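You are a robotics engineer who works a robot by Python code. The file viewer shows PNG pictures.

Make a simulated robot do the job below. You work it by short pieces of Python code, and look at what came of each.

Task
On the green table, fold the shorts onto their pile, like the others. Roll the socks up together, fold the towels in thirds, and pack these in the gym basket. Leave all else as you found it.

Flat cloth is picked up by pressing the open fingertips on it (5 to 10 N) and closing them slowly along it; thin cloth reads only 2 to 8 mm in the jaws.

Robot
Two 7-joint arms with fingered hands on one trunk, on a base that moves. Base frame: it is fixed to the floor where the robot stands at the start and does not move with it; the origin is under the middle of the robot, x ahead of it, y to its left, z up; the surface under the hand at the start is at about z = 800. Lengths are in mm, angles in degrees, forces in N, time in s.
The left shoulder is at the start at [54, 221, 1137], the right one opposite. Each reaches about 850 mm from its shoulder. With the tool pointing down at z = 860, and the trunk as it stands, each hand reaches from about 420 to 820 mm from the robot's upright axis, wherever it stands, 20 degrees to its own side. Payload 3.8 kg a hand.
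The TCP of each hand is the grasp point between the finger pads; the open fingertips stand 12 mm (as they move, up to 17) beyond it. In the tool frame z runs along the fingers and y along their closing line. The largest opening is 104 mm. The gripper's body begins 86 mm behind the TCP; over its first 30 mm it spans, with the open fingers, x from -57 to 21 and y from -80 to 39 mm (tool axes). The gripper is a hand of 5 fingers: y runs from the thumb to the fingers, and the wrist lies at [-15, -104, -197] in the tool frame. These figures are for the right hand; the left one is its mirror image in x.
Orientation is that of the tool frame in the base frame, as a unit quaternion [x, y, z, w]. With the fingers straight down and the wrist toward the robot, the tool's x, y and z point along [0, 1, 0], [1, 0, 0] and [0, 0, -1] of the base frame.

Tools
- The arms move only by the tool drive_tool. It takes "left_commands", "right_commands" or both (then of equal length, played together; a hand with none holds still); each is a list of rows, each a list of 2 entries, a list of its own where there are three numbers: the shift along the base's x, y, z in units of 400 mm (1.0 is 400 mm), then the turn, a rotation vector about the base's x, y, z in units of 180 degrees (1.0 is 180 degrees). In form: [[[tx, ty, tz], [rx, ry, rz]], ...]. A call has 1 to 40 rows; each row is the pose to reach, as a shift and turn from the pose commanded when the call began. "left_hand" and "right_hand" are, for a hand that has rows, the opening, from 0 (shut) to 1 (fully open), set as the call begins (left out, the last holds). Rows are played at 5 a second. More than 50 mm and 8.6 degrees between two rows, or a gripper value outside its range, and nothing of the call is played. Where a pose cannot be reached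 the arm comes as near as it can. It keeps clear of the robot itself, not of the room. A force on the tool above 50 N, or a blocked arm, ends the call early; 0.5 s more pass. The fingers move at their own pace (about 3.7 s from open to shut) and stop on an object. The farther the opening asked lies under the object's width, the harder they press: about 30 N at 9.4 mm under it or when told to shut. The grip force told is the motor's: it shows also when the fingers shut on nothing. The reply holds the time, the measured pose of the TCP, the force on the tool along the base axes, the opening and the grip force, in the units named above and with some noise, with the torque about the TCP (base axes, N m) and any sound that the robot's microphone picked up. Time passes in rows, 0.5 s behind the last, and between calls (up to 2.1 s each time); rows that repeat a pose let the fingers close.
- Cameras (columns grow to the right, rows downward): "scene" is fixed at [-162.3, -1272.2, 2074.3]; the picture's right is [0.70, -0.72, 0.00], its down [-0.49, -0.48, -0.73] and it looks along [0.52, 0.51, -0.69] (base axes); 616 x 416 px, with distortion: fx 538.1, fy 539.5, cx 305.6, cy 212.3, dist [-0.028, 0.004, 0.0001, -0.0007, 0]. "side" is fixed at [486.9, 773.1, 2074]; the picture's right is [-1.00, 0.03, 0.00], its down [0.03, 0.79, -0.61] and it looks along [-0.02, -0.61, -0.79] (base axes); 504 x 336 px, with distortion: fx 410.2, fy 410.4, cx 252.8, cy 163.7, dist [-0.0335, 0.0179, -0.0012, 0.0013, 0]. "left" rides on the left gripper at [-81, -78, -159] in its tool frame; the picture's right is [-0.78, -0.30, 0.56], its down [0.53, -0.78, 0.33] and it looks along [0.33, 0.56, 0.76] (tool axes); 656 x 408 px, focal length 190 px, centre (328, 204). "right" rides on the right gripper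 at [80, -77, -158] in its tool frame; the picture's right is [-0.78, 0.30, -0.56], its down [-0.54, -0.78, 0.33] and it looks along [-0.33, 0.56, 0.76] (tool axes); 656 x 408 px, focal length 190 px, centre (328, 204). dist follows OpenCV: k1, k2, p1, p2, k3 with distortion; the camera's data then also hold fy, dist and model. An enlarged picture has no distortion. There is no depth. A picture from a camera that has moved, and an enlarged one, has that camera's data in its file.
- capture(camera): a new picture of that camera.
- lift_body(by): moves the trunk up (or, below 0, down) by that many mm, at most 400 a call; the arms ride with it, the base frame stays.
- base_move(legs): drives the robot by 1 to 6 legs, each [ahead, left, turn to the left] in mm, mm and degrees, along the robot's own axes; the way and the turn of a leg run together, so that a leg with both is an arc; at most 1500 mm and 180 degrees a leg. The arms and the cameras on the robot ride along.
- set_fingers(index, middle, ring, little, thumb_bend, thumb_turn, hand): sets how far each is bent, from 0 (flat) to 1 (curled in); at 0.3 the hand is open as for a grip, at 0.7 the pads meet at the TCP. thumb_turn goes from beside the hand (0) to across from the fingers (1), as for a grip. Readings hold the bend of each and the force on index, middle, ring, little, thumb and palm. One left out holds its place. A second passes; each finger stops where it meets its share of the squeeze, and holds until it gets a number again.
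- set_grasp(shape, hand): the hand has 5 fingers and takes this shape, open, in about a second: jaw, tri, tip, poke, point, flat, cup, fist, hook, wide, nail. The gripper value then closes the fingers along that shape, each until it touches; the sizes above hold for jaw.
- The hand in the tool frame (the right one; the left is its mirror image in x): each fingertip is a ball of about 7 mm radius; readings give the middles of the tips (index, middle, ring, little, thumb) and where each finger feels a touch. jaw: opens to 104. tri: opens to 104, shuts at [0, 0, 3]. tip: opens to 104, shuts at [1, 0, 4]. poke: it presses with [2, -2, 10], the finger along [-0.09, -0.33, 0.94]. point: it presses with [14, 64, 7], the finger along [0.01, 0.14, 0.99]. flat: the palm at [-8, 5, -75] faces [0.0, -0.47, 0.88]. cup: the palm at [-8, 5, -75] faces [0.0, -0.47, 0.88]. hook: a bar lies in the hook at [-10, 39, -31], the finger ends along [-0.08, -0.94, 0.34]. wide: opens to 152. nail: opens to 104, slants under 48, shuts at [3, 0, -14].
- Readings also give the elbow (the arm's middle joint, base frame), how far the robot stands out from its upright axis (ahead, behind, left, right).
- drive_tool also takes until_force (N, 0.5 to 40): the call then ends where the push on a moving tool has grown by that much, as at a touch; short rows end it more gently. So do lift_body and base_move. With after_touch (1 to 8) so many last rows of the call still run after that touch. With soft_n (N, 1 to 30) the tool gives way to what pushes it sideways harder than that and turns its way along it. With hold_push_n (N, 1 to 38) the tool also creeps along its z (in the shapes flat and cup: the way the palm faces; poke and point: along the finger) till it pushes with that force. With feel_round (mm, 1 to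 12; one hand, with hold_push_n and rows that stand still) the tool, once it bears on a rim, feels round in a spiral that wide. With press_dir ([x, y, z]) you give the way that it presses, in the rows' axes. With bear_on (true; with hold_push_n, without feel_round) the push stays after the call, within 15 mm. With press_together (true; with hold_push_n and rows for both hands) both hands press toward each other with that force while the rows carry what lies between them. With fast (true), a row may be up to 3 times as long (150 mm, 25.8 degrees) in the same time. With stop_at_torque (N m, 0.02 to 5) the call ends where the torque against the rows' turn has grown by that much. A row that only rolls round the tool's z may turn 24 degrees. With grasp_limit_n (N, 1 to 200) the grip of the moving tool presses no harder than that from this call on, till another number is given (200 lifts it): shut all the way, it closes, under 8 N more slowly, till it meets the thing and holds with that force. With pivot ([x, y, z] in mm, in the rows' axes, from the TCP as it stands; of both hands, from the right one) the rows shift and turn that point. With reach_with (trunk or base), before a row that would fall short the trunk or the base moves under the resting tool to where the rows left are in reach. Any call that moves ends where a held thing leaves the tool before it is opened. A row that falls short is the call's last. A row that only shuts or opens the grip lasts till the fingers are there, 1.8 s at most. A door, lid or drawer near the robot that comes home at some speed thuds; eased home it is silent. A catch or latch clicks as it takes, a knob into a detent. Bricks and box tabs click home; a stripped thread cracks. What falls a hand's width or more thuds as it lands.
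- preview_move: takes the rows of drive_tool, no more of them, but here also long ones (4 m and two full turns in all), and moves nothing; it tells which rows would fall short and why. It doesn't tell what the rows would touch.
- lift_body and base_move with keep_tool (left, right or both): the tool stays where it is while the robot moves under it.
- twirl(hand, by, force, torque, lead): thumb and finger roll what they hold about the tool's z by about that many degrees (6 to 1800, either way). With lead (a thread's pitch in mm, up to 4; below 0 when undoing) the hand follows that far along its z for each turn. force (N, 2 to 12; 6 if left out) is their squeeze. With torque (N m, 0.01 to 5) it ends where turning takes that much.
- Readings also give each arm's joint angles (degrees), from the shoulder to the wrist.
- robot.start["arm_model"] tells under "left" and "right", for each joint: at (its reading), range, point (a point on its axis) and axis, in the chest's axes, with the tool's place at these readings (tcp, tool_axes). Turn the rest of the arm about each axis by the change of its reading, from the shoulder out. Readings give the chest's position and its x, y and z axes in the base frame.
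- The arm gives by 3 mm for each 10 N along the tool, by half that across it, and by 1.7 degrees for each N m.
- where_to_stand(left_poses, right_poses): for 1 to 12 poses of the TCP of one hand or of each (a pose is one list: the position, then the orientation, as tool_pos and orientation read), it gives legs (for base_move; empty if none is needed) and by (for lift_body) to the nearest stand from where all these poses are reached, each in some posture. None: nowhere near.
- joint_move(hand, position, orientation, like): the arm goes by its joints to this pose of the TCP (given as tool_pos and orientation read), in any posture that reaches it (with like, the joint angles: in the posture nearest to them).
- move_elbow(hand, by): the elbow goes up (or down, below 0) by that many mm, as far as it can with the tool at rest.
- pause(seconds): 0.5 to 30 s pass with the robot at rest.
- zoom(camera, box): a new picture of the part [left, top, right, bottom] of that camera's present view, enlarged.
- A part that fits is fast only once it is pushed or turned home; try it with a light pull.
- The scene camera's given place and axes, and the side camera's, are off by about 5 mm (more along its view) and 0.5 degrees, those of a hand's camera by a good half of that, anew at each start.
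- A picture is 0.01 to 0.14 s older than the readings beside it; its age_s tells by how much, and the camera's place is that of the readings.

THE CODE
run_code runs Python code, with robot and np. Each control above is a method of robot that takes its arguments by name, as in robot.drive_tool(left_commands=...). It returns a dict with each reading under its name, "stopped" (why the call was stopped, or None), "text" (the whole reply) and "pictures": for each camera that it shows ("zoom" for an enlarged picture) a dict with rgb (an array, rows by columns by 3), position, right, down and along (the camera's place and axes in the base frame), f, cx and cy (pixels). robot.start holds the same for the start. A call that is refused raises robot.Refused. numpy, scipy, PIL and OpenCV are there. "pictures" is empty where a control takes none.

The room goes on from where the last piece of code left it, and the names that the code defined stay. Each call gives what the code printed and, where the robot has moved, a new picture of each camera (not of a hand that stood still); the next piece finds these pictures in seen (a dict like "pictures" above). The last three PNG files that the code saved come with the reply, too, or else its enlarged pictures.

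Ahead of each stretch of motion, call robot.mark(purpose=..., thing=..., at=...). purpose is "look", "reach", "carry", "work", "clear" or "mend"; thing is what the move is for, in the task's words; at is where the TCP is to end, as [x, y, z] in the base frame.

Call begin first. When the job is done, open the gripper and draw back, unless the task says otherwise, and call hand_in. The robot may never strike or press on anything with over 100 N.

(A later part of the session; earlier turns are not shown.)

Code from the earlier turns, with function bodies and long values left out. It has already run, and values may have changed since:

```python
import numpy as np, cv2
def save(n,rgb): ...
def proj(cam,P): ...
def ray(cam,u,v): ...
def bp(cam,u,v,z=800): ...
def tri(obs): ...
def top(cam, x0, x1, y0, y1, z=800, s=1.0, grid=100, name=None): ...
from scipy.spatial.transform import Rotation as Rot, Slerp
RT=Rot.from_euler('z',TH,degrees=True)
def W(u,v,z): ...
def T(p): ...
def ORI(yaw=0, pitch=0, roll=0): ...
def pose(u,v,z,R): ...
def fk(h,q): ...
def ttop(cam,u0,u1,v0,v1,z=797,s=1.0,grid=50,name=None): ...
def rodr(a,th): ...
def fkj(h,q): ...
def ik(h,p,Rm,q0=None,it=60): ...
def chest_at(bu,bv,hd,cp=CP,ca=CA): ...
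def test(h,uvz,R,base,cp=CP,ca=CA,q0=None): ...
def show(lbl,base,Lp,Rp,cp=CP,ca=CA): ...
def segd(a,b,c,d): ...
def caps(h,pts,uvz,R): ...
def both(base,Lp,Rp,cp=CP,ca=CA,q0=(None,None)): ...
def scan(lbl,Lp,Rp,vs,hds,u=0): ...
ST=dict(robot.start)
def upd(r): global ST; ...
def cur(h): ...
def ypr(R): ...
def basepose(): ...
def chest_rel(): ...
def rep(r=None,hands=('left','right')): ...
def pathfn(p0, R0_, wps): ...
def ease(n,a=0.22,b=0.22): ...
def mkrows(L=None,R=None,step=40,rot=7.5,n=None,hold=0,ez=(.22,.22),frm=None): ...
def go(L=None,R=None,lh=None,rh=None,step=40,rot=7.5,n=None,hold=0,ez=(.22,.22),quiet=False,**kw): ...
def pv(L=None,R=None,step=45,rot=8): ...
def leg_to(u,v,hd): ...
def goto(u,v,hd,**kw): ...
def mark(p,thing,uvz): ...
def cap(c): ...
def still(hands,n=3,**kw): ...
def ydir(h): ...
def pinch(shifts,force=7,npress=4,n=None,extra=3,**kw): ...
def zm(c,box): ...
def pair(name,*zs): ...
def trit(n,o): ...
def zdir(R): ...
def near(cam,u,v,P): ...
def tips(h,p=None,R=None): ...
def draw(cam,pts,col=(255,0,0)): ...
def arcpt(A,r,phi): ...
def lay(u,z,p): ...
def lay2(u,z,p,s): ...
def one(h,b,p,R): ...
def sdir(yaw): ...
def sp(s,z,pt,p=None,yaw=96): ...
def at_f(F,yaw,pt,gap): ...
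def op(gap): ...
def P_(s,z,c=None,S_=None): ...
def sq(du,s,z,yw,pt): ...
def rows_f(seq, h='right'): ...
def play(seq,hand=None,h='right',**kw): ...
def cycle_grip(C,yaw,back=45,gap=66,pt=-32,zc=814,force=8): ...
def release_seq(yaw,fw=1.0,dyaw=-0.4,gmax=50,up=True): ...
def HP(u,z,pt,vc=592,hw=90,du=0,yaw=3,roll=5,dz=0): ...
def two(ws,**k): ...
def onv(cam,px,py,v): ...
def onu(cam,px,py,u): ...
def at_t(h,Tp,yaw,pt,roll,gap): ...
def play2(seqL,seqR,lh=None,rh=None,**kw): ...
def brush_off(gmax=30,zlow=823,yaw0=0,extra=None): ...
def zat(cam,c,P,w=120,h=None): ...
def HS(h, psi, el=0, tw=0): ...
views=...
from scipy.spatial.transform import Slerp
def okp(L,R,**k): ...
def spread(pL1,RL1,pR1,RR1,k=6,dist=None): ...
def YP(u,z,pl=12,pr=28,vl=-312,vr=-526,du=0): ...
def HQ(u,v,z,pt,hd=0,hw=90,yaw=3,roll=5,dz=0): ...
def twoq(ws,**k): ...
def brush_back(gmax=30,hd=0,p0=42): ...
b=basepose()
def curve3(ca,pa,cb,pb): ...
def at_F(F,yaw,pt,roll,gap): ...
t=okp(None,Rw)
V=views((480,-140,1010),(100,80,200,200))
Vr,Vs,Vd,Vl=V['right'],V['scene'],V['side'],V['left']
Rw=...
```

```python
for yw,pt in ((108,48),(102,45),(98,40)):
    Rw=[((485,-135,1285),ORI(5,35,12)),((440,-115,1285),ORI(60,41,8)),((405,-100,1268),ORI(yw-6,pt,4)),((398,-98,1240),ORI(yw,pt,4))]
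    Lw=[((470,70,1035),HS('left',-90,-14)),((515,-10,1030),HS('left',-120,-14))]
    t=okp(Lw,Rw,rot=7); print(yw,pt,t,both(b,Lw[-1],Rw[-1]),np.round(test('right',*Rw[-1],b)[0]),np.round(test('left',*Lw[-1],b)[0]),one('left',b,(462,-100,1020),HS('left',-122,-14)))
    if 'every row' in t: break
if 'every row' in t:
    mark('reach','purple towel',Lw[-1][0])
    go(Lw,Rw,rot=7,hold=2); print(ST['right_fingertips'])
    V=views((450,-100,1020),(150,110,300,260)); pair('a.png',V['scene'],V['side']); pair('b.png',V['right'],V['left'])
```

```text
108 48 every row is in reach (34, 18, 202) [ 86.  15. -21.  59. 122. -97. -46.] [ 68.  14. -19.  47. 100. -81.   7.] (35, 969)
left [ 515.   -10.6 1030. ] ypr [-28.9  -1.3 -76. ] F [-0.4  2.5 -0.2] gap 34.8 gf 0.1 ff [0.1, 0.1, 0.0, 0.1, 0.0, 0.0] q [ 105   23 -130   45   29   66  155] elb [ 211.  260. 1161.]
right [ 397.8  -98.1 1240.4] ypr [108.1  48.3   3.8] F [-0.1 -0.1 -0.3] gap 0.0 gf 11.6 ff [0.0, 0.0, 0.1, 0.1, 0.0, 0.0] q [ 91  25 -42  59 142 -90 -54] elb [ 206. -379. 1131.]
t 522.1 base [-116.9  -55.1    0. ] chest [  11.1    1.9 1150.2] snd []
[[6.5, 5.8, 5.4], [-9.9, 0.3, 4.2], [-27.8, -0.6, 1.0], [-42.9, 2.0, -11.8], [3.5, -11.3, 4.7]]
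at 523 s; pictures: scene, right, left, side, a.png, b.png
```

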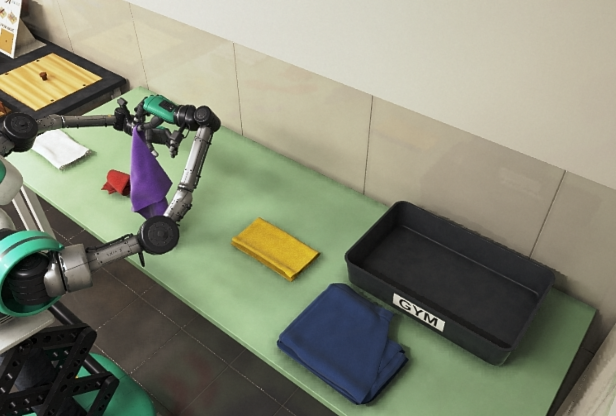

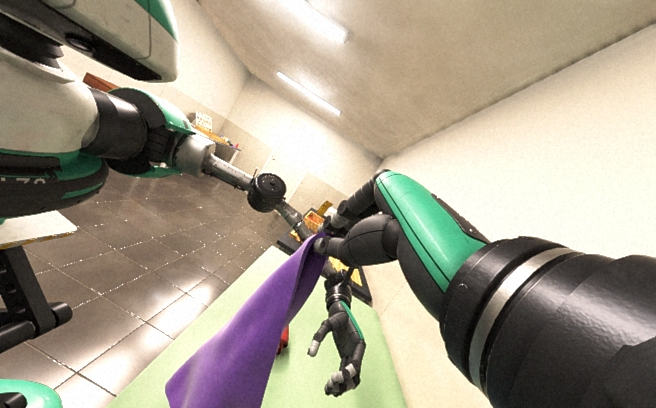

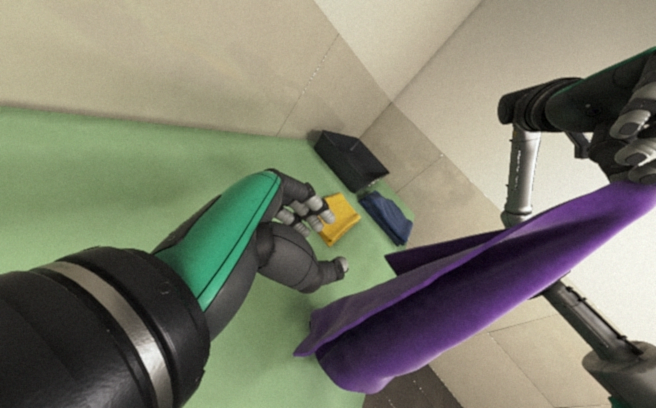

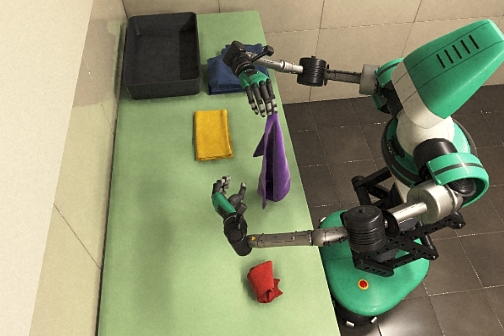

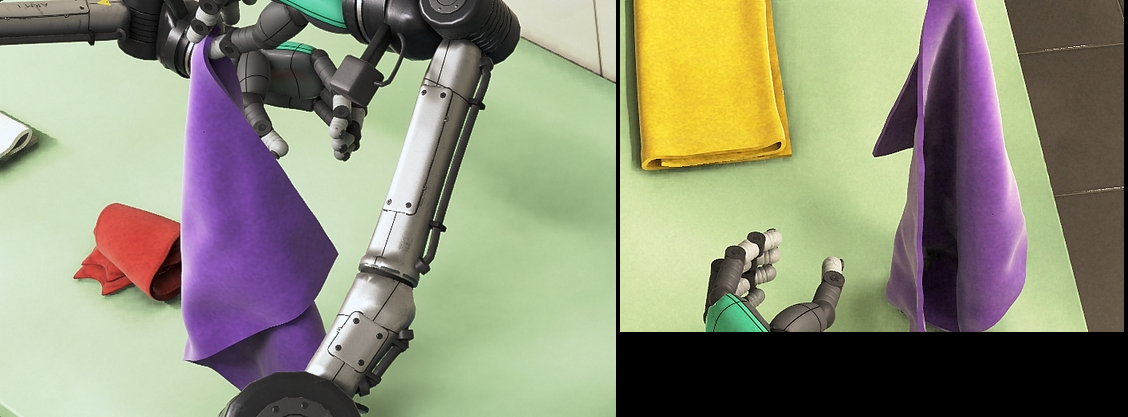

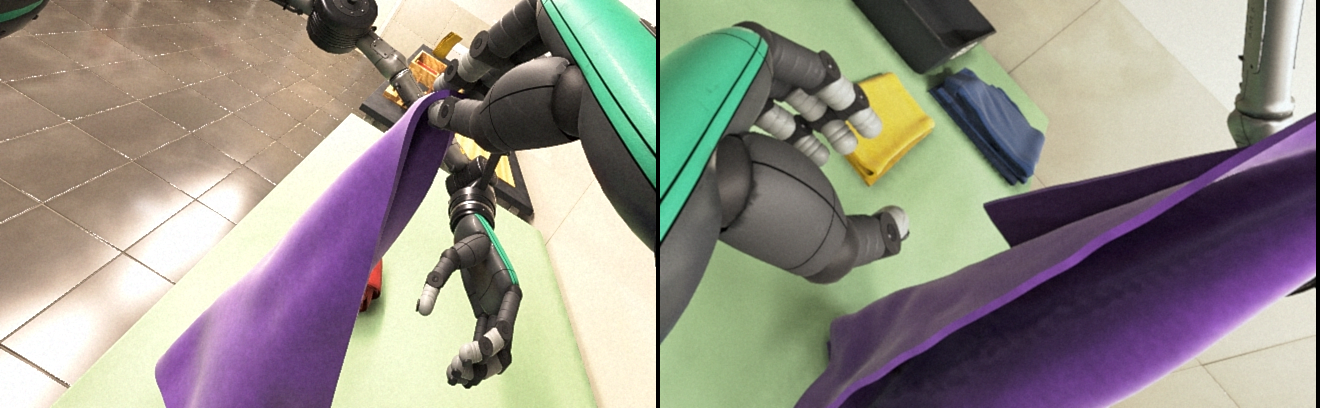

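```python
V=views((450,-130,1020),(90,70,300,170)); pair('a.png',V['scene'],V['side']); save('b.png',V['left']['rgb'])
```

```text
at 525 s; pictures: a.png, b.png
```

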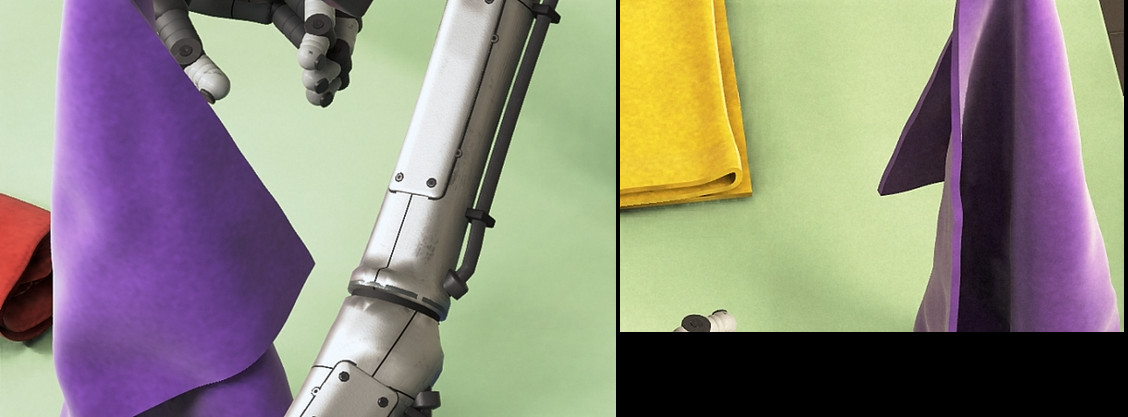

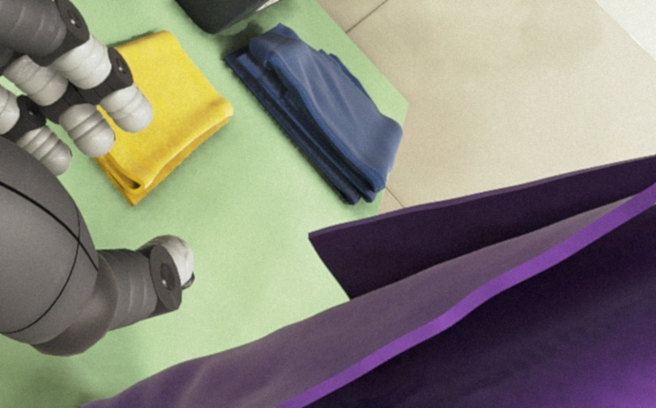

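```python
Vr,Vs,Vd,Vl=V['right'],V['scene'],V['side'],V['left']
c=trit('P3',[(Vs,314,263),(Vd,260,193),(Vl,310,236)]); trit('P3',[(Vd,260,193),(Vl,310,236)]); trit('P3',[(Vs,314,263),(Vd,260,193)])
e=curve3(Vd,[(290,192),(322,181)],Vs,[(314,263),(295,302),(275,345),(235,375),(140,412)])
e2=curve3(Vd,[(285,135),(305,95)],Vs,[(314,263),(280,205),(245,150),(200,85),(160,30)])
print('body edge',curve3(Vd,[(337,150),(338,220),(338,300)],Vl,[(656,192),(560,247),(450,315),(380,355),(285,408)]))
print(np.round(proj(Vl,W(*tips('left')[4]))),np.round(proj(Vl,W(*tips('left')[0]))))
```

```text
P3 [ 443.5 -134.4  997.4] [array([-1. , -1.8]), array([ 3.6, -2.9]), array([-5.4, -1.4])]
P3 [ 445.  -127.  1003.6] [array([2.5, 0.8]), array([-1.2, -3. ])]
P3 [ 444.9 -133.8  995.5] [array([ 1.1, -0.8]), array([1.1, 0.4])]
(290, 192) [ 428.7 -138.5  988.3] 0.1
(322, 181) [ 410.2 -147.3  983.9] 0.0
(285, 135) [ 431.5 -140.9 1033.2] 0.0
(305, 95) [ 423.6 -127.4 1079.2] 0.0
(337, 150) [ 415.8  -73.7 1098.8] 0.0
(338, 220) [ 416.3  -61.  1060.1] 0.1
(338, 300) [ 416.4  -50.4 1007.7] 0.3
body edge [array([ 415.8,  -73.7, 1098.8]), array([ 416.3,  -61. , 1060.1]), array([ 416.4,  -50.4, 1007.7])]
[170. 262.] [138. 114.]
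at 525 s; pictures: none, as the robot has not moved
```

```python
Ra=HS('left',-140,-28); zt=(RT.inv()*Ra).apply([0,0,1]); yt=(RT.inv()*Ra).apply([0,1,0]); tg=np.array([429.5,-137,1004.])
Lw=[(tg-55*zt+4*yt,Ra),(tg+4*yt,Ra)]
print(okp(Lw,None),np.round(test('left',*Lw[-1],b)[0]),np.round(test('left',*Lw[0],b)[0]),np.round(test('left',*Lw[-1],b,q0=ST['left_joint angles'])[0]))
print([both(b,w,cur('right')) for w in Lw])
L2=Lw+[((400,-30,1060),HS('left',-110,-45)),((350,30,1150),ORI(-10,10,-30)),((330,40,1225),ORI(-10,15,-10))]
print(okp(L2,None))
```

```text
every row is in reach [ 72.   8. -40.  54. 104. -80.   2.] [ 81.   3. -37.  34. 103. -87.  -5.] [ 105.   15. -115.   54.    2.   61.  157.]
[(26, 18, 101), (31, 18, 80)]
left hand would fall short: row 15, 16, 17, 18, 19, 20, 21, 22, 23 (row 15: joint 3, 7 at its end (1 is at the shoulder); short by 30.0 mm and 6.0 degrees; another postur
at 528 s; pictures: scene, side
```

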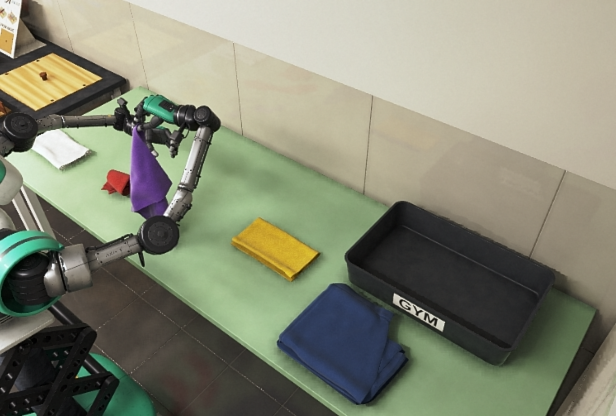

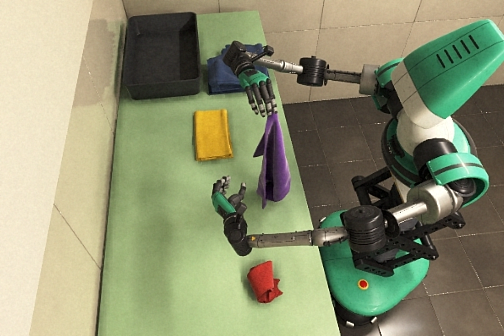

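```python
RR1=ORI(10,15,10); pr0,Rr0=cur('right'); pR1=np.array([335,-165,1228.])
def spread2(ors,d1=(0,214,0),dist=215,p_l=None):
    pl=tg if p_l is None else p_l; d0=pl-pr0; d1=np.array(d1,float); om=np.arccos(d0@d1/np.linalg.norm(d0)/np.linalg.norm(d1)); sr=Slerp([0,1],Rot.concatenate([Rr0,RR1])); L=[];R=[]
    ts=[0]+[o[0] for o in ors]; sl=Slerp(ts,Rot.concatenate([Ra]+[o[1] for o in ors]))
    for t in np.linspace(0,1,11)[1:]:
        r=pr0+(pR1-pr0)*t; d=(np.sin((1-t)*om)*d0+np.sin(t*om)*d1)/np.sin(om); d*=min(1,(dist+(np.linalg.norm(d0)-dist)*max(0,1-t*4))/np.linalg.norm(d))
        L.append((r+d,sl(t))); R.append((r,sr(t)))
    return L,R
cands={'a':[(.3,HS('left',-95,-20)),(.6,HS('left',-58,-25)),(1,ORI(-10,15,-10))],
       'b':[(.3,HS('left',-90,-10)),(.5,HS('left',-58,-12)),(1,ORI(-10,15,-10))],
       'c':[(.25,HS('left',-95,-20)),(.5,HS('left',-60,-25)),(1,ORI(-10,25,-20))],
       'd':[(.4,HS('left',-85,0)),(.7,ORI(-30,50,-40)),(1,ORI(-10,25,-15))]}
for k,o in cands.items():
    L,R=spread2(o); LL=Lw+L; RR=[cur('right')]*2+R
    LL=[w+((i+1)/len(LL),) for i,w in enumerate(LL)]; RR=[w+((i+1)/len(RR),) for i,w in enumerate(RR)]
    a=mkrows(LL,RR,45,12,n=36); print(k,len(a['left_commands']),robot.preview_move(**a)['text'].split('\n')[0][:200])
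```

```text
a 36 every row is in reach
b 36 every row is in reach
c 36 every row is in reach
d 36 every row is in reach
at 530 s; pictures: scene, side
```

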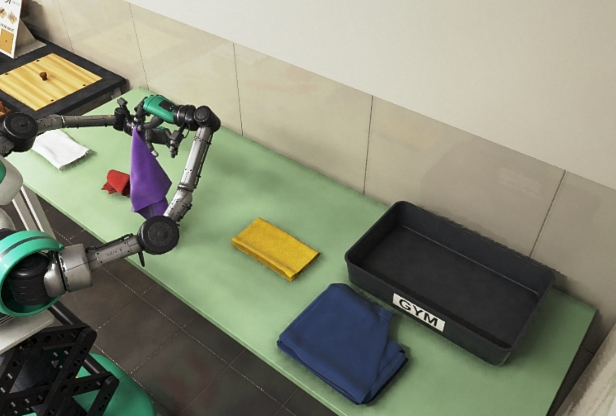

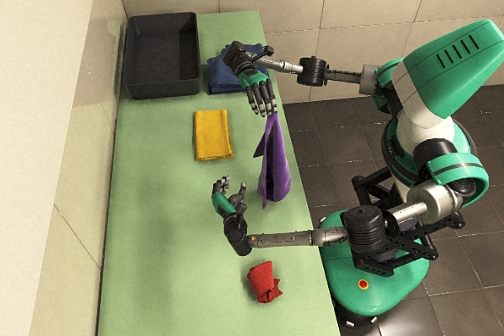

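```python
mark('reach','purple towel',tg)
go(Lw,None,lh=op(30),step=20,quiet=True)
go([(tg,Ra)],None,lh=0.,n=5,hold=3,ez=(0,0),grasp_limit_n=12); print(ST['left_fingertips'])
V=views((430,-135,1010),(90,70,300,170)); pair('a.png',V['scene'],V['side']); save('b.png',V['left']['rgb'])
```

```text
left [ 429.8 -136.8 1004.4] ypr [-50.1   0.1 -61.9] F [-0.3  2.6 -0.6] gap 0.0 gf 12.0 ff [0.0, 0.0, 0.0, 0.0, 0.0, 0.0] q [ 108   13 -125   54   13   62  151] elb [ 223.  208. 1178.]
t 534.7 base [-116.9  -55.1    0. ] chest [  11.1    1.9 1150.1] snd []
[[-5.9, 3.7, 4.0], [10.2, -2.7, 3.4], [27.6, -0.5, 0.3], [42.3, 1.3, -11.9], [1.1, -6.9, 2.7]]
at 535 s; pictures: scene, left, side, a.png, b.png
```

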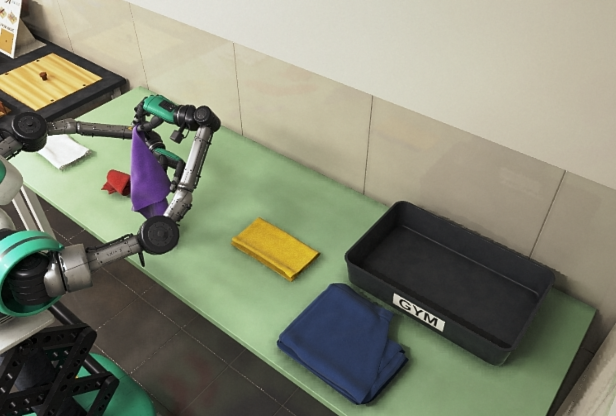

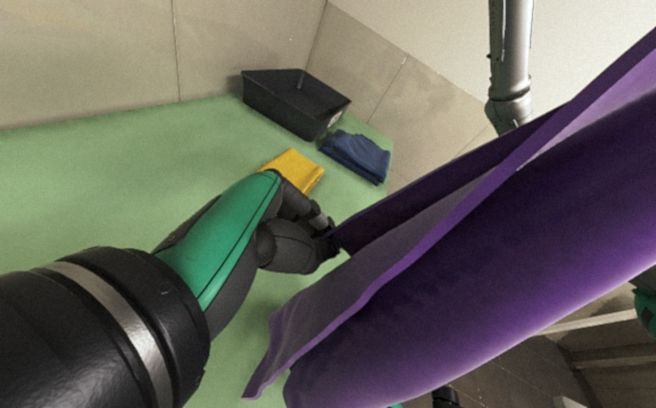

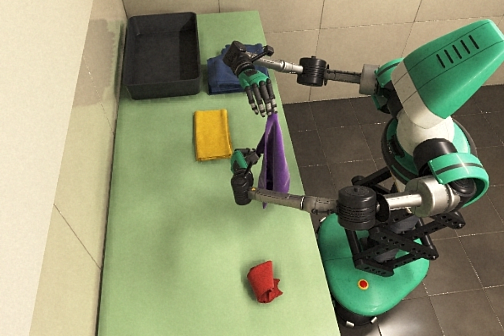

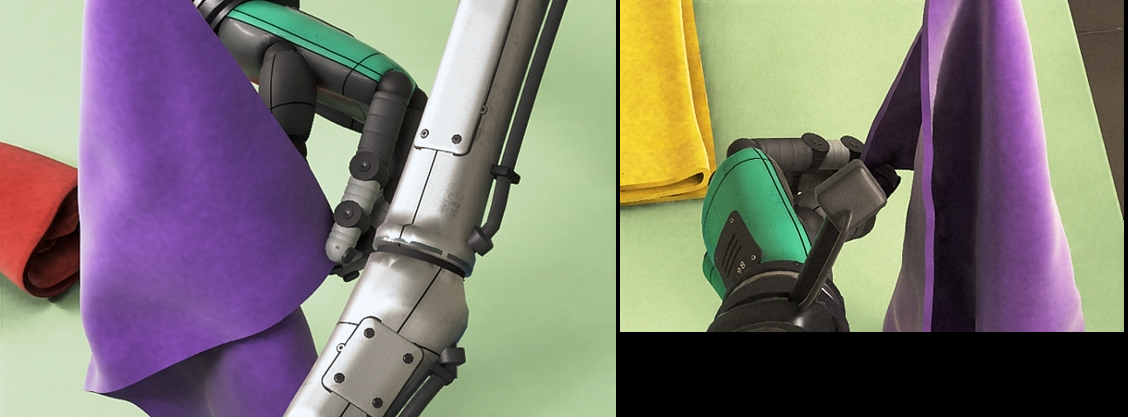

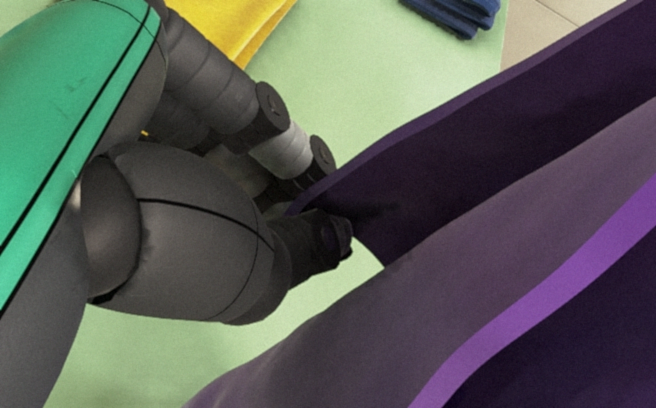

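```python
RR1=ORI(5,12,30); pr0,Rr0=cur('right'); pR1=np.array([310,-169,1235.]); Ra=cur('left')[1]
L,R=spread2([(.3,HS('left',-95,-20)),(.6,HS('left',-58,-25)),(1,ORI(-8,12,-15))],d1=(0,226,0),dist=222,p_l=cur('left')[0])
L=[w+((i+1)/10,) for i,w in enumerate(L)]; R=[w+((i+1)/10,) for i,w in enumerate(R)]
print([both(b,l[:2],r_[:2]) for l,r_ in zip(L,R)])
t=okp(L,R,step=26,rot=7.5); print(t,len(mkrows(L,R,26,7.5)['left_commands']))
if 'every row' in t:
    mark('work','purple towel',L[-1][0])
    go(L,R,step=26,rot=7.5,hold=1,ez=(.15,.25)); print(ST['left_fingertips'],ST['right_fingertips'])
    V=views((320,-55,1020),(230,170,400,400)); pair('a.png',V['scene'],V['side']); pair('b.png',V['right'],V['left'])
```

```text
[(42, 25, 115), (44, 32, 147), (28, 37, 172), (16, 42, 176), (6, 35, 180), None, (1, 25, 185), (6, 21, 187), (13, 19, 187), (22, 19, 156)]
every row is in reach 25
left [ 310.    52.3 1234.3] ypr [ -8.4  11.9 -15.2] F [-0.4  0.  -0.9] gap 0.0 gf 11.6 ff [0.0, 0.1, 0.0, 0.0, 0.0, 0.0] q [144  61 -90 122  95 -75  67] elb [  53.  408. 1266.]
right [ 310.4 -169.2 1234.8] ypr [ 4.9 11.9 30.1] F [ 0.1  1.6 -0.3] gap 0.0 gf 12.1 ff [0.0, 0.0, 0.0, 0.0, 0.0, 0.0] q [111  66 -57 126  90 -77  74] elb [  68. -531. 1192.]
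t 542.6 base [-116.9  -55.1    0. ] chest [  11.     1.7 1150.2] snd []
[[-5.7, 5.5, 5.3], [11.1, -1.5, 3.9], [27.6, -0.5, 0.3], [42.3, 1.3, -11.9], [0.3, -6.1, 2.8]] [[7.4, 4.1, 4.7], [-11.9, 1.7, 4.5], [-27.8, -0.6, 1.0], [-42.9, 2.0, -11.8], [0.1, -11.3, 4.0]]
at 543 s; pictures: scene, right, left, side, a.png, b.png
```

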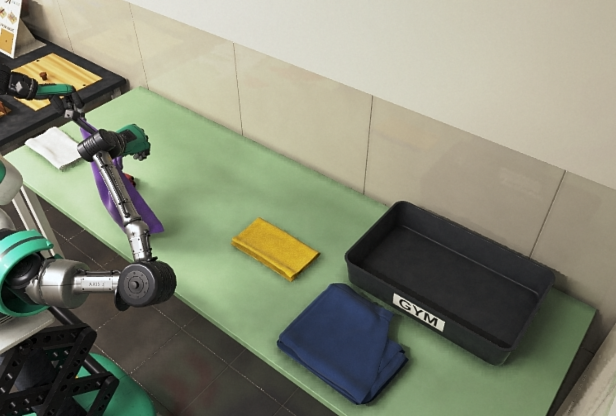

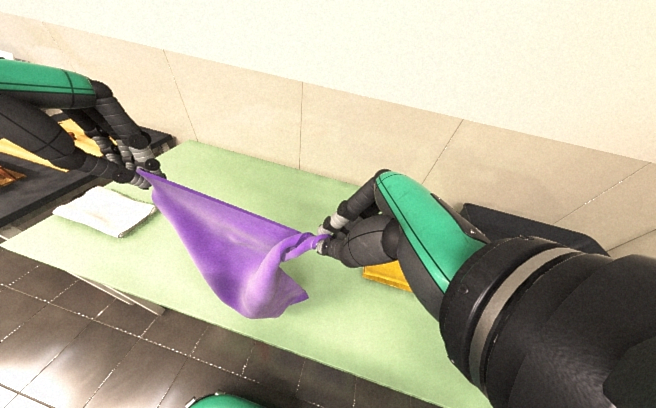

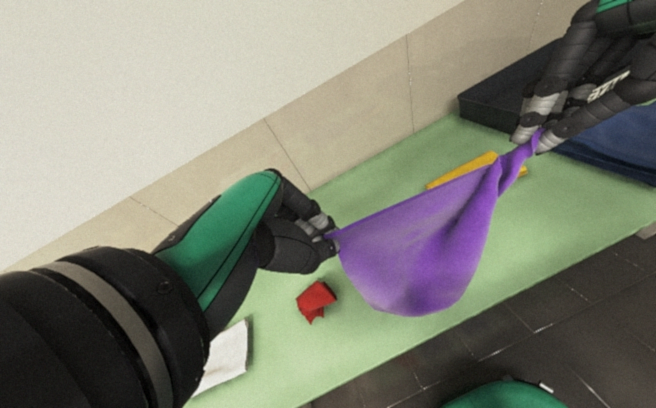

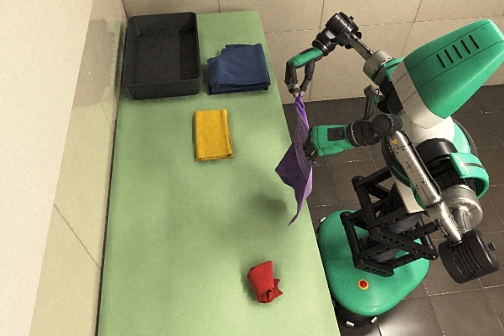

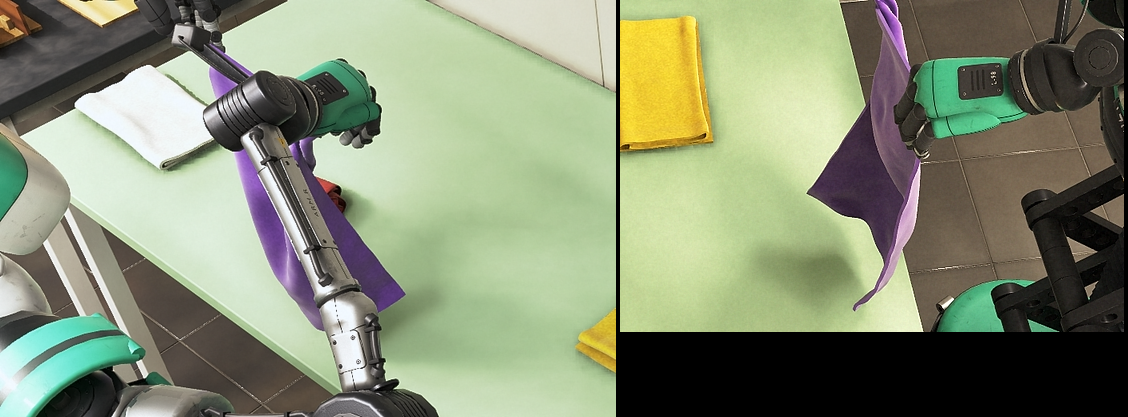

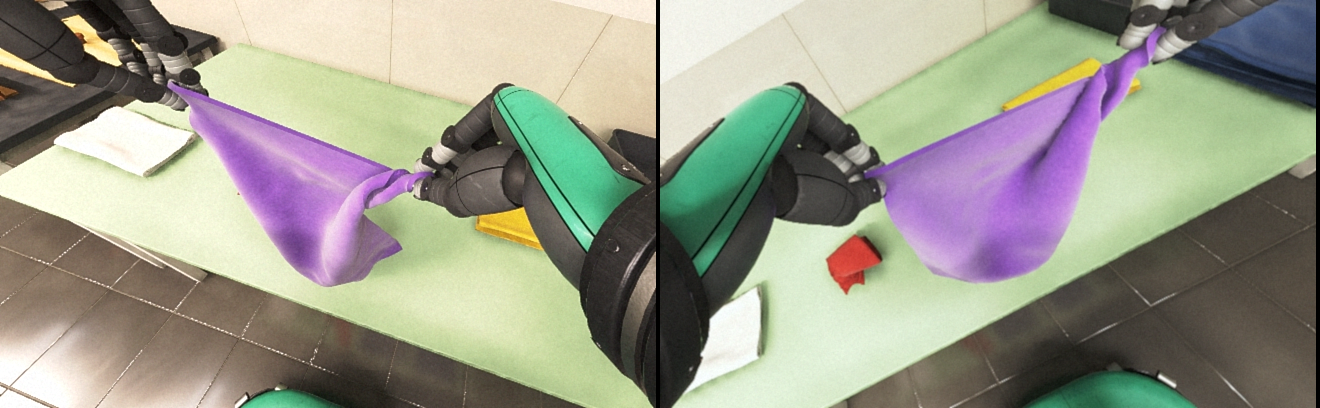

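```python
def PP(u,z,pl,pr,vc=-58,hw=111): return (np.array([u,vc+hw,z],float),ORI(-8,pl,-15)),(np.array([u,vc-hw,z],float),ORI(5,pr,28))
P=[PP(500,1245,32,36),PP(690,1232,48,52)]; L1=[p[0] for p in P]; R1=[p[1] for p in P]
P=[PP(660,1192,47,52),PP(560,1100,42,48),PP(415,1000,30,36)]; L2=[p[0] for p in P]; R2=[p[1] for p in P]
P=[PP(355,905,24,28),PP(310,826,18,20)]; L3=[p[0] for p in P]; R3=[p[1] for p in P]
t=okp(L1+L2+L3,R1+R2+R3,step=42); print(t,[both(b,l,r_) for l,r_ in zip(L1+L2+L3,R1+R2+R3)])
if 'every row' in t:
    mark('work','purple towel',R2[-1][0])
    go(L1,R1,step=32,ez=(.35,.45),quiet=True)
    go(L2,R2,step=24)
    V=views((570,-55,850),(230,170,400,400)); pair('a.png',V['scene'],V['side']); pair('b.png',V['right'],V['left'])
```

```text
every row is in reach [(40, 36, 122), (39, 42, 93), (43, 47, 94), (39, 36, 102), (11, 8, 123), (5, 5, 134), (6, 7, 143)]
left [ 415.2   53.5 1000.8] ypr [ -8.   30.1 -15.1] F [-0.  -0.4 -0.2] gap 0.0 gf 11.9 ff [0.0, 0.0, 0.0, 0.0, 0.0, 0.0] q [ 104   64 -103  133   19  -54   99] elb [  89.  417. 1155.]
right [ 414.1 -168.7 1000.9] ypr [ 4.9 35.9 28.3] F [-0.4  1.  -0.3] gap 0.0 gf 11.8 ff [0.1, 0.0, 0.0, 0.1, 0.0, 0.0] q [ 71  67 -75 135   4 -54 108] elb [  59. -533. 1089.]
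t 554.0 base [-116.9  -55.1    0. ] chest [  10.8    1.8 1150.9] snd []
at 554 s; pictures: scene, right, left, side, a.png, b.png
```

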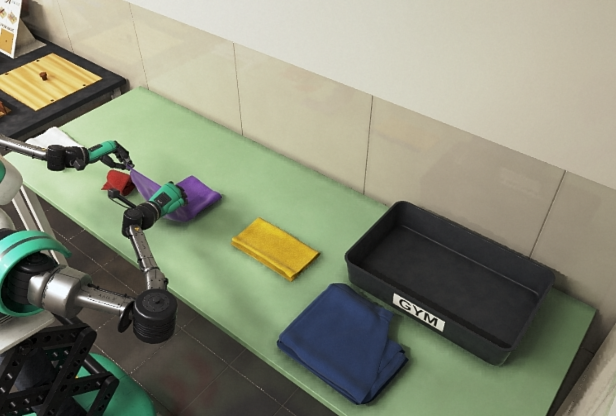

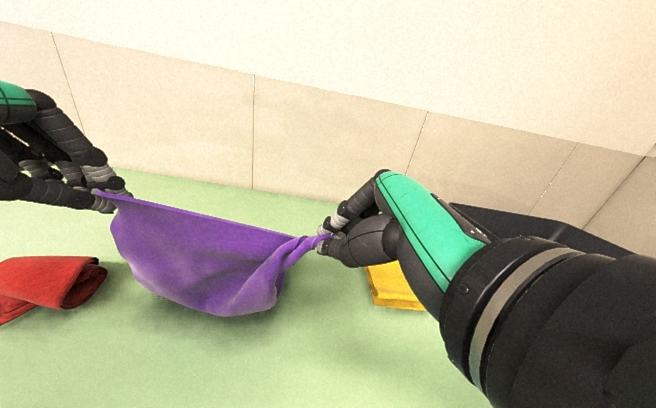

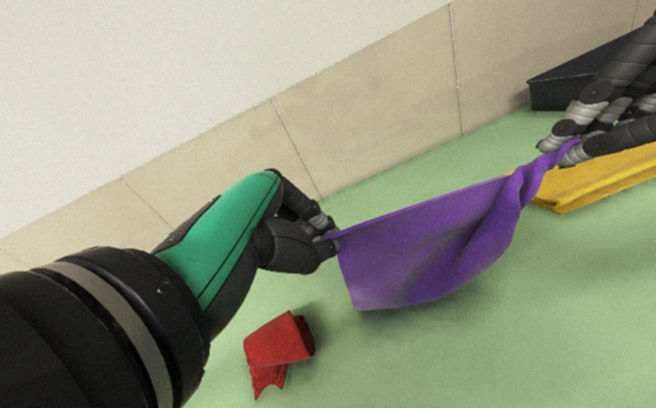

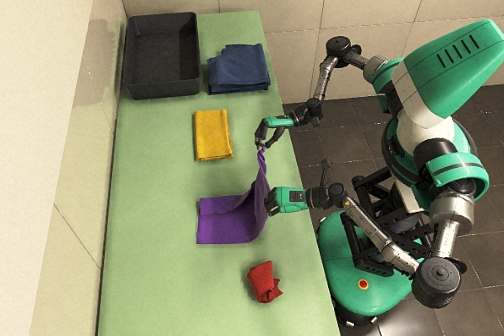

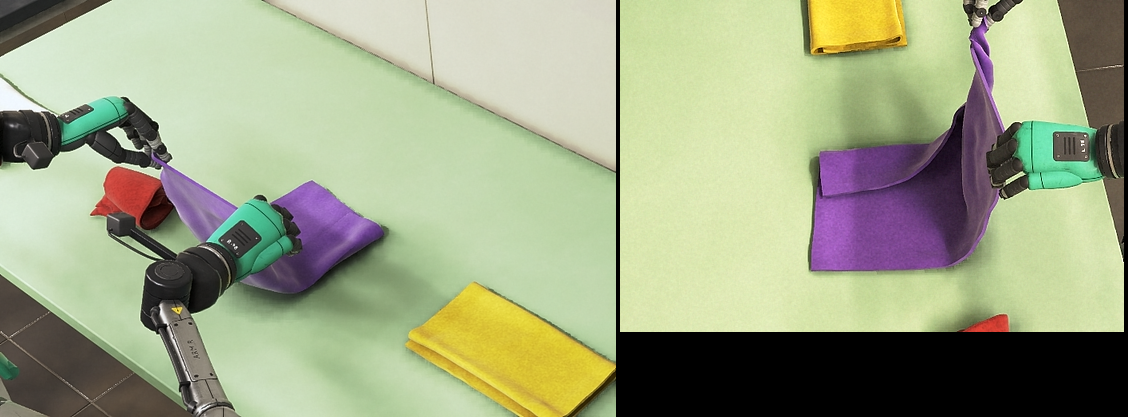

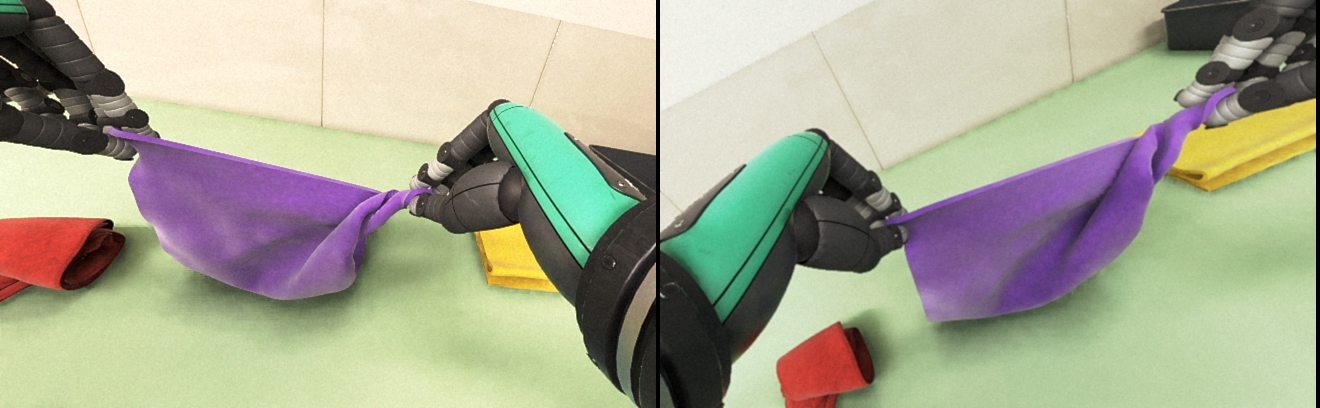

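```python
Rr2=HS('right',80,-22); zt=(RT.inv()*Rr2).apply([0,0,1])
Lw=[((470,45,1120),ORI(-4,18,-10)),((505,20,1222),ORI(0,6,-3))]
Rw=[((455,-145,1020),Slerp([0,1],Rot.concatenate([cur('right')[1],Rr2]))(0.5)),((495,-65,1015),Rr2)]
R2=[(np.array(Rw[-1][0])-8*zt,Rr2,.45),(np.array(Rw[-1][0])-85*zt,Rr2,1)]
print([np.linalg.norm(np.array(l[0])-r_[0]) for l,r_ in zip(Lw,Rw)],[both(b,l,r_) for l,r_ in zip(Lw,Rw)])
t=okp(Lw+[Lw[-1]],Rw+[R2[-1][:2]]); print(t)
if 'every row' in t:
    mark('mend','purple towel',Rw[-1][0])
    go(Lw,Rw,step=26,quiet=True)
    go(None,R2,rh=op(40),n=10,ez=(0,.2),hold=2); rep(None,['left'])
    V=views((500,-30,1040),(190,150,300,330)); pair('a.png',V['scene'],V['side']); pair('b.png',V['right'],V['left'])
```

```text
[np.float64(215.23243250030885), np.float64(223.99553566979856)] [(34, 22, 161), (28, 40, 181)]
every row is in reach
right [ 481.2 -143.2 1046.9] ypr [-9.7  0.1 68.1] F [-0.   0.8 -0.1] gap 39.2 gf 0.1 ff [0.0, 0.1, 0.0, 0.1, 0.1, 0.1] q [ 89  63 -85 107  73 -16  89] elb [  91. -520. 1120.]
t 562.2 base [-116.9  -55.1    0. ] chest [  11.4    1.9 1149.1] snd []
left [ 505.4   19.7 1222. ] ypr [-0.1  6.1 -3. ] F [-0.5  0.4 -0.1] gap 0.0 gf 11.6 ff [0.0, 0.0, 0.1, 0.0, 0.0, 0.0] q [130  26 -91  74  83 -79  50] elb [ 170.  268. 1286.]
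t 562.2 base [-116.9  -55.1    0. ] chest [  11.4    1.9 1149.1] snd []
at 563 s; pictures: scene, right, left, side, a.png, b.png
```

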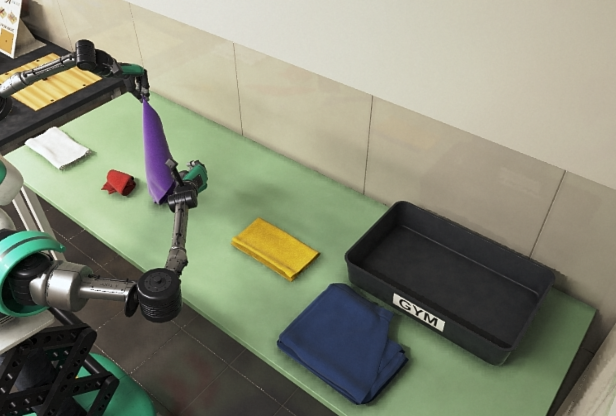

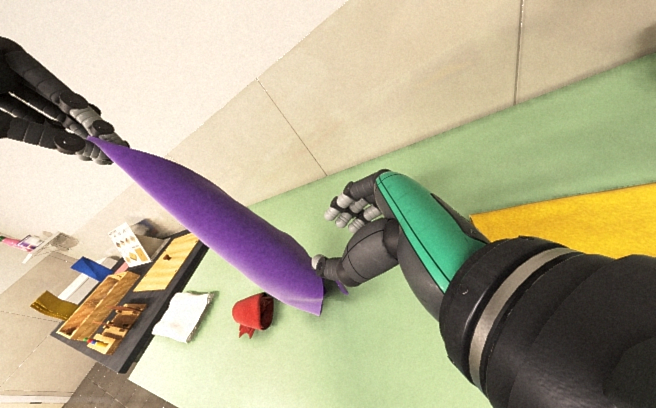

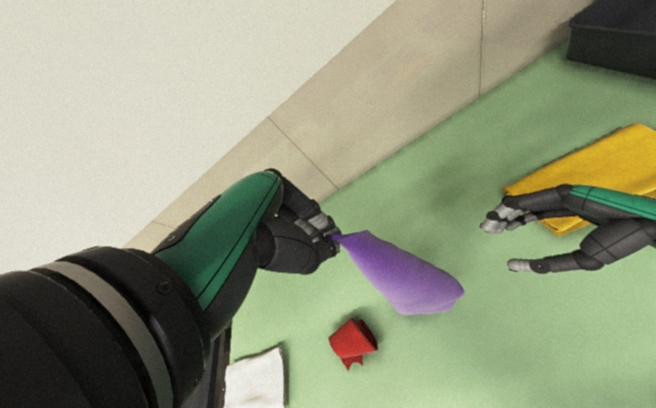

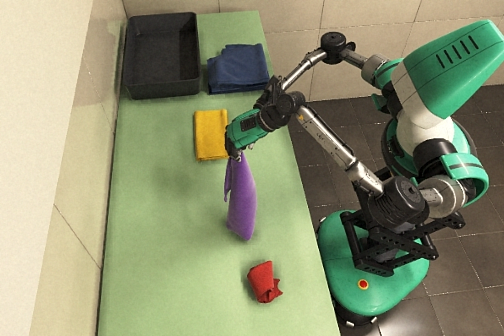

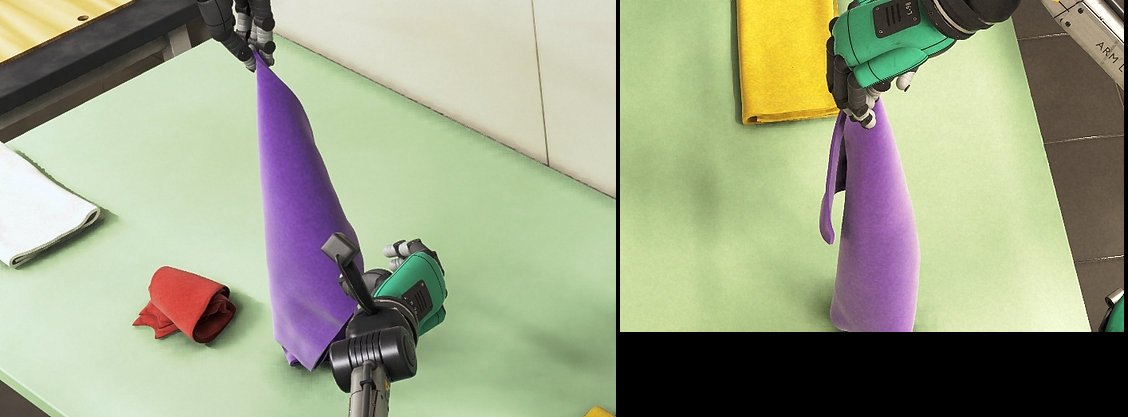

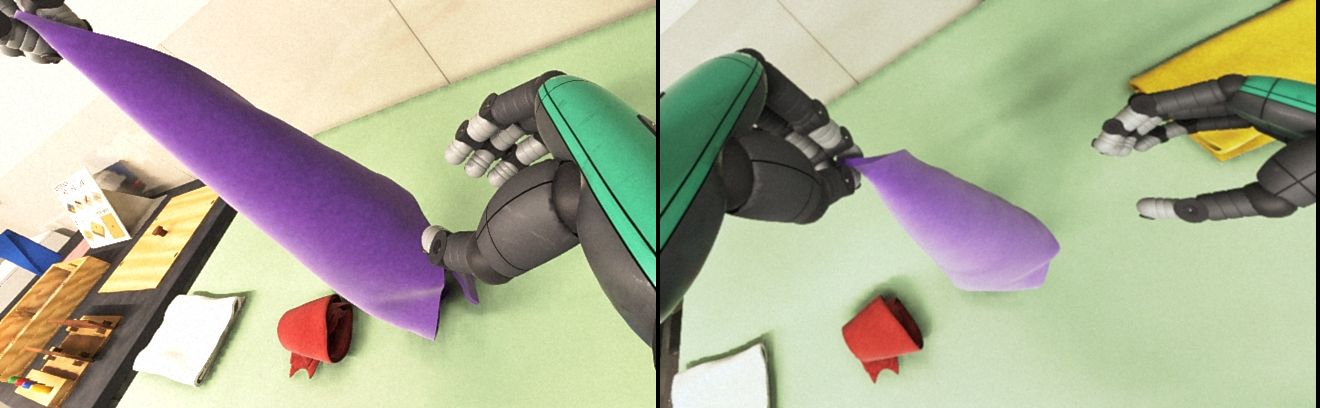

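```python
for yw,pt in ((-112,42),(-105,42),(-98,40)):
    Lw=[((490,18,1282),ORI(-18,14,-3)),((445,5,1285),ORI(-65,28,-4)),((412,-5,1268),ORI(yw+6,pt-2,-4)),((405,-8,1236),ORI(yw,pt,-4))]
    Rw=[((485,-165,1030),HS('right',95,-24)),((470,-160,1030),HS('right',112,-26))]
    t=okp(Lw,Rw,rot=7); print(yw,pt,t,both(b,Lw[-1],Rw[-1]),np.round(test('left',*Lw[-1],b)[0]))
    if 'every row' in t: break
if 'every row' in t:
    mark('mend','purple towel',Rw[-1][0])
    go(Lw,Rw,rh=op(30),rot=7,hold=2); print(ST['left_fingertips'])
    V=views((430,-50,1020),(150,110,260,300)); pair('a.png',V['scene'],V['side']); pair('b.png',V['right'],V['left'])
```

```text
-112 42 every row is in reach (10, 42, 214) [  94.   14.  -28.   47.  124. -105.  -52.]
left [ 405.    -7.8 1236. ] ypr [-111.9   41.8   -3.9] F [ 0.3  1.1 -1.2] gap 0.0 gf 11.9 ff [0.1, 0.0, 0.1, 0.0, 0.0, 0.1] q [ 99  21 -51  47 143 -98 -59] elb [ 213.  251. 1169.]
right [ 470.  -159.7 1029.9] ypr [22.5  0.7 64.1] F [-0.3  0.3  0.1] gap 30.4 gf 0.0 ff [0.1, 0.0, 0.0, 0.1, 0.0, 0.0] q [ 76  50 -65  78 134 -53   7] elb [ 132. -479. 1081.]
t 569.7 base [-116.9  -55.1    0. ] chest [  10.8    1.9 1151.5] snd []
[[-6.0, 4.7, 4.7], [10.7, -3.0, 2.9], [28.0, 0.0, -0.1], [42.3, 1.3, -11.9], [0.2, -4.6, 2.8]]
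at 570 s; pictures: scene, right, left, side, a.png, b.png
```

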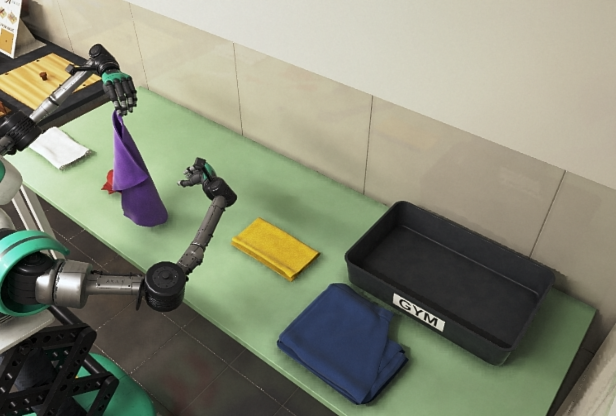

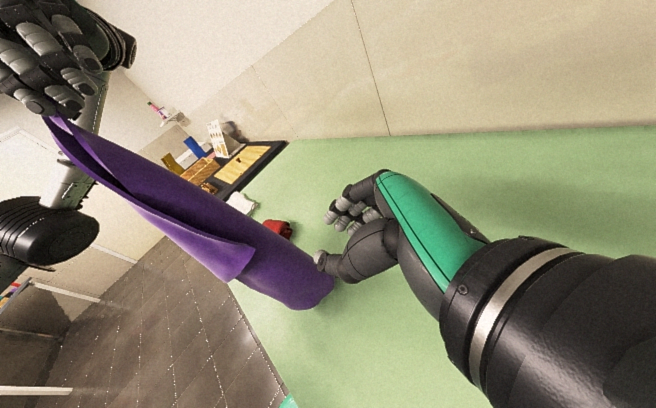

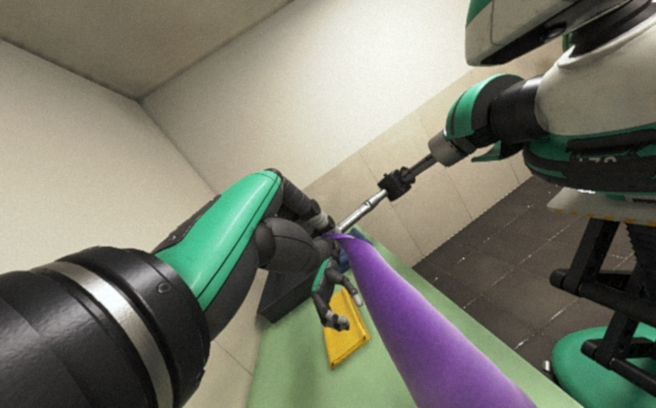

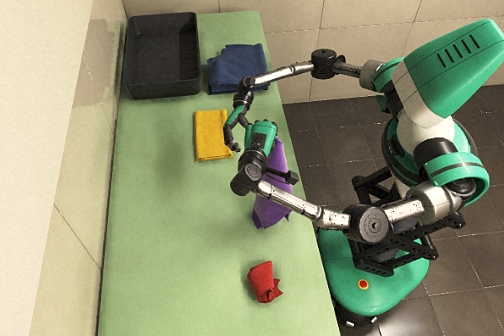

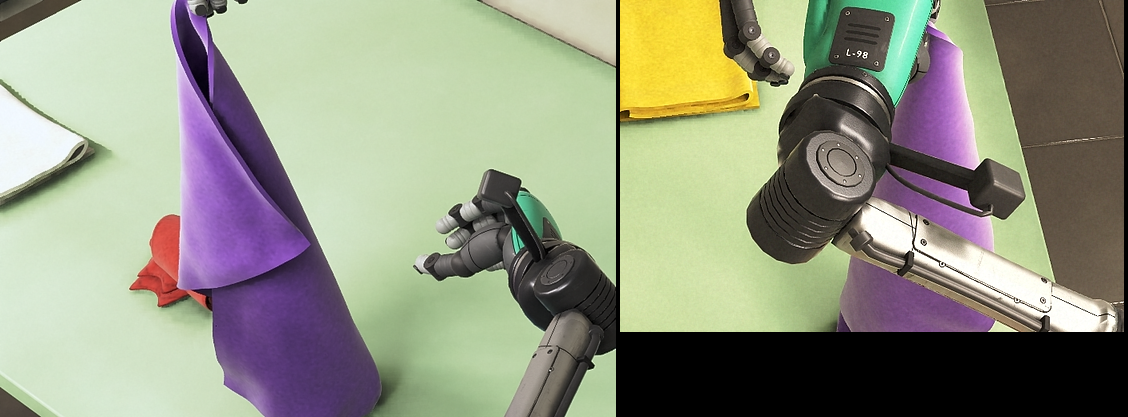

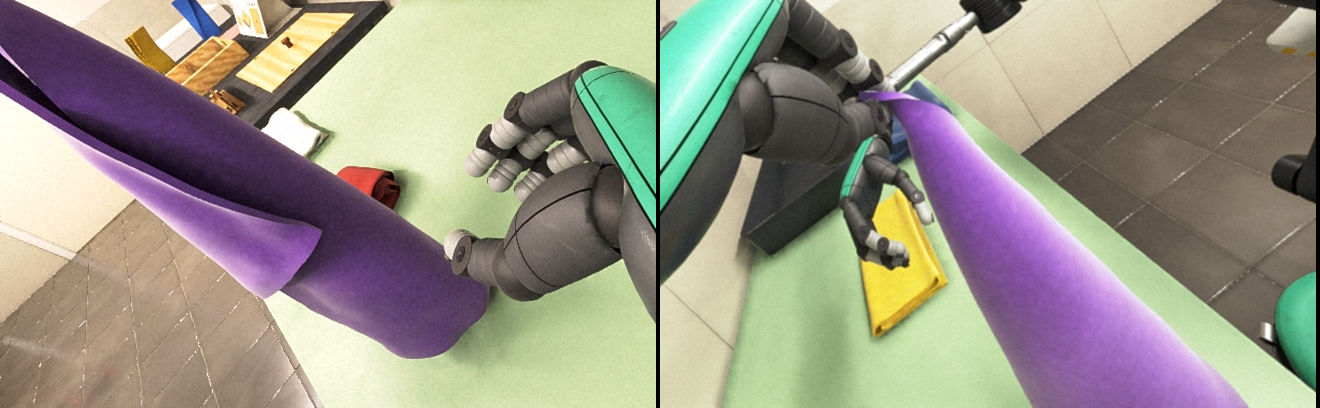

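```python
V=views((400,-70,1010),(70,110,150,300)); Vr,Vs,Vd,Vl=V['right'],V['scene'],V['side'],V['left']; pair('a.png',Vs,Vr)
```

```text
at 572 s; pictures: a.png
```

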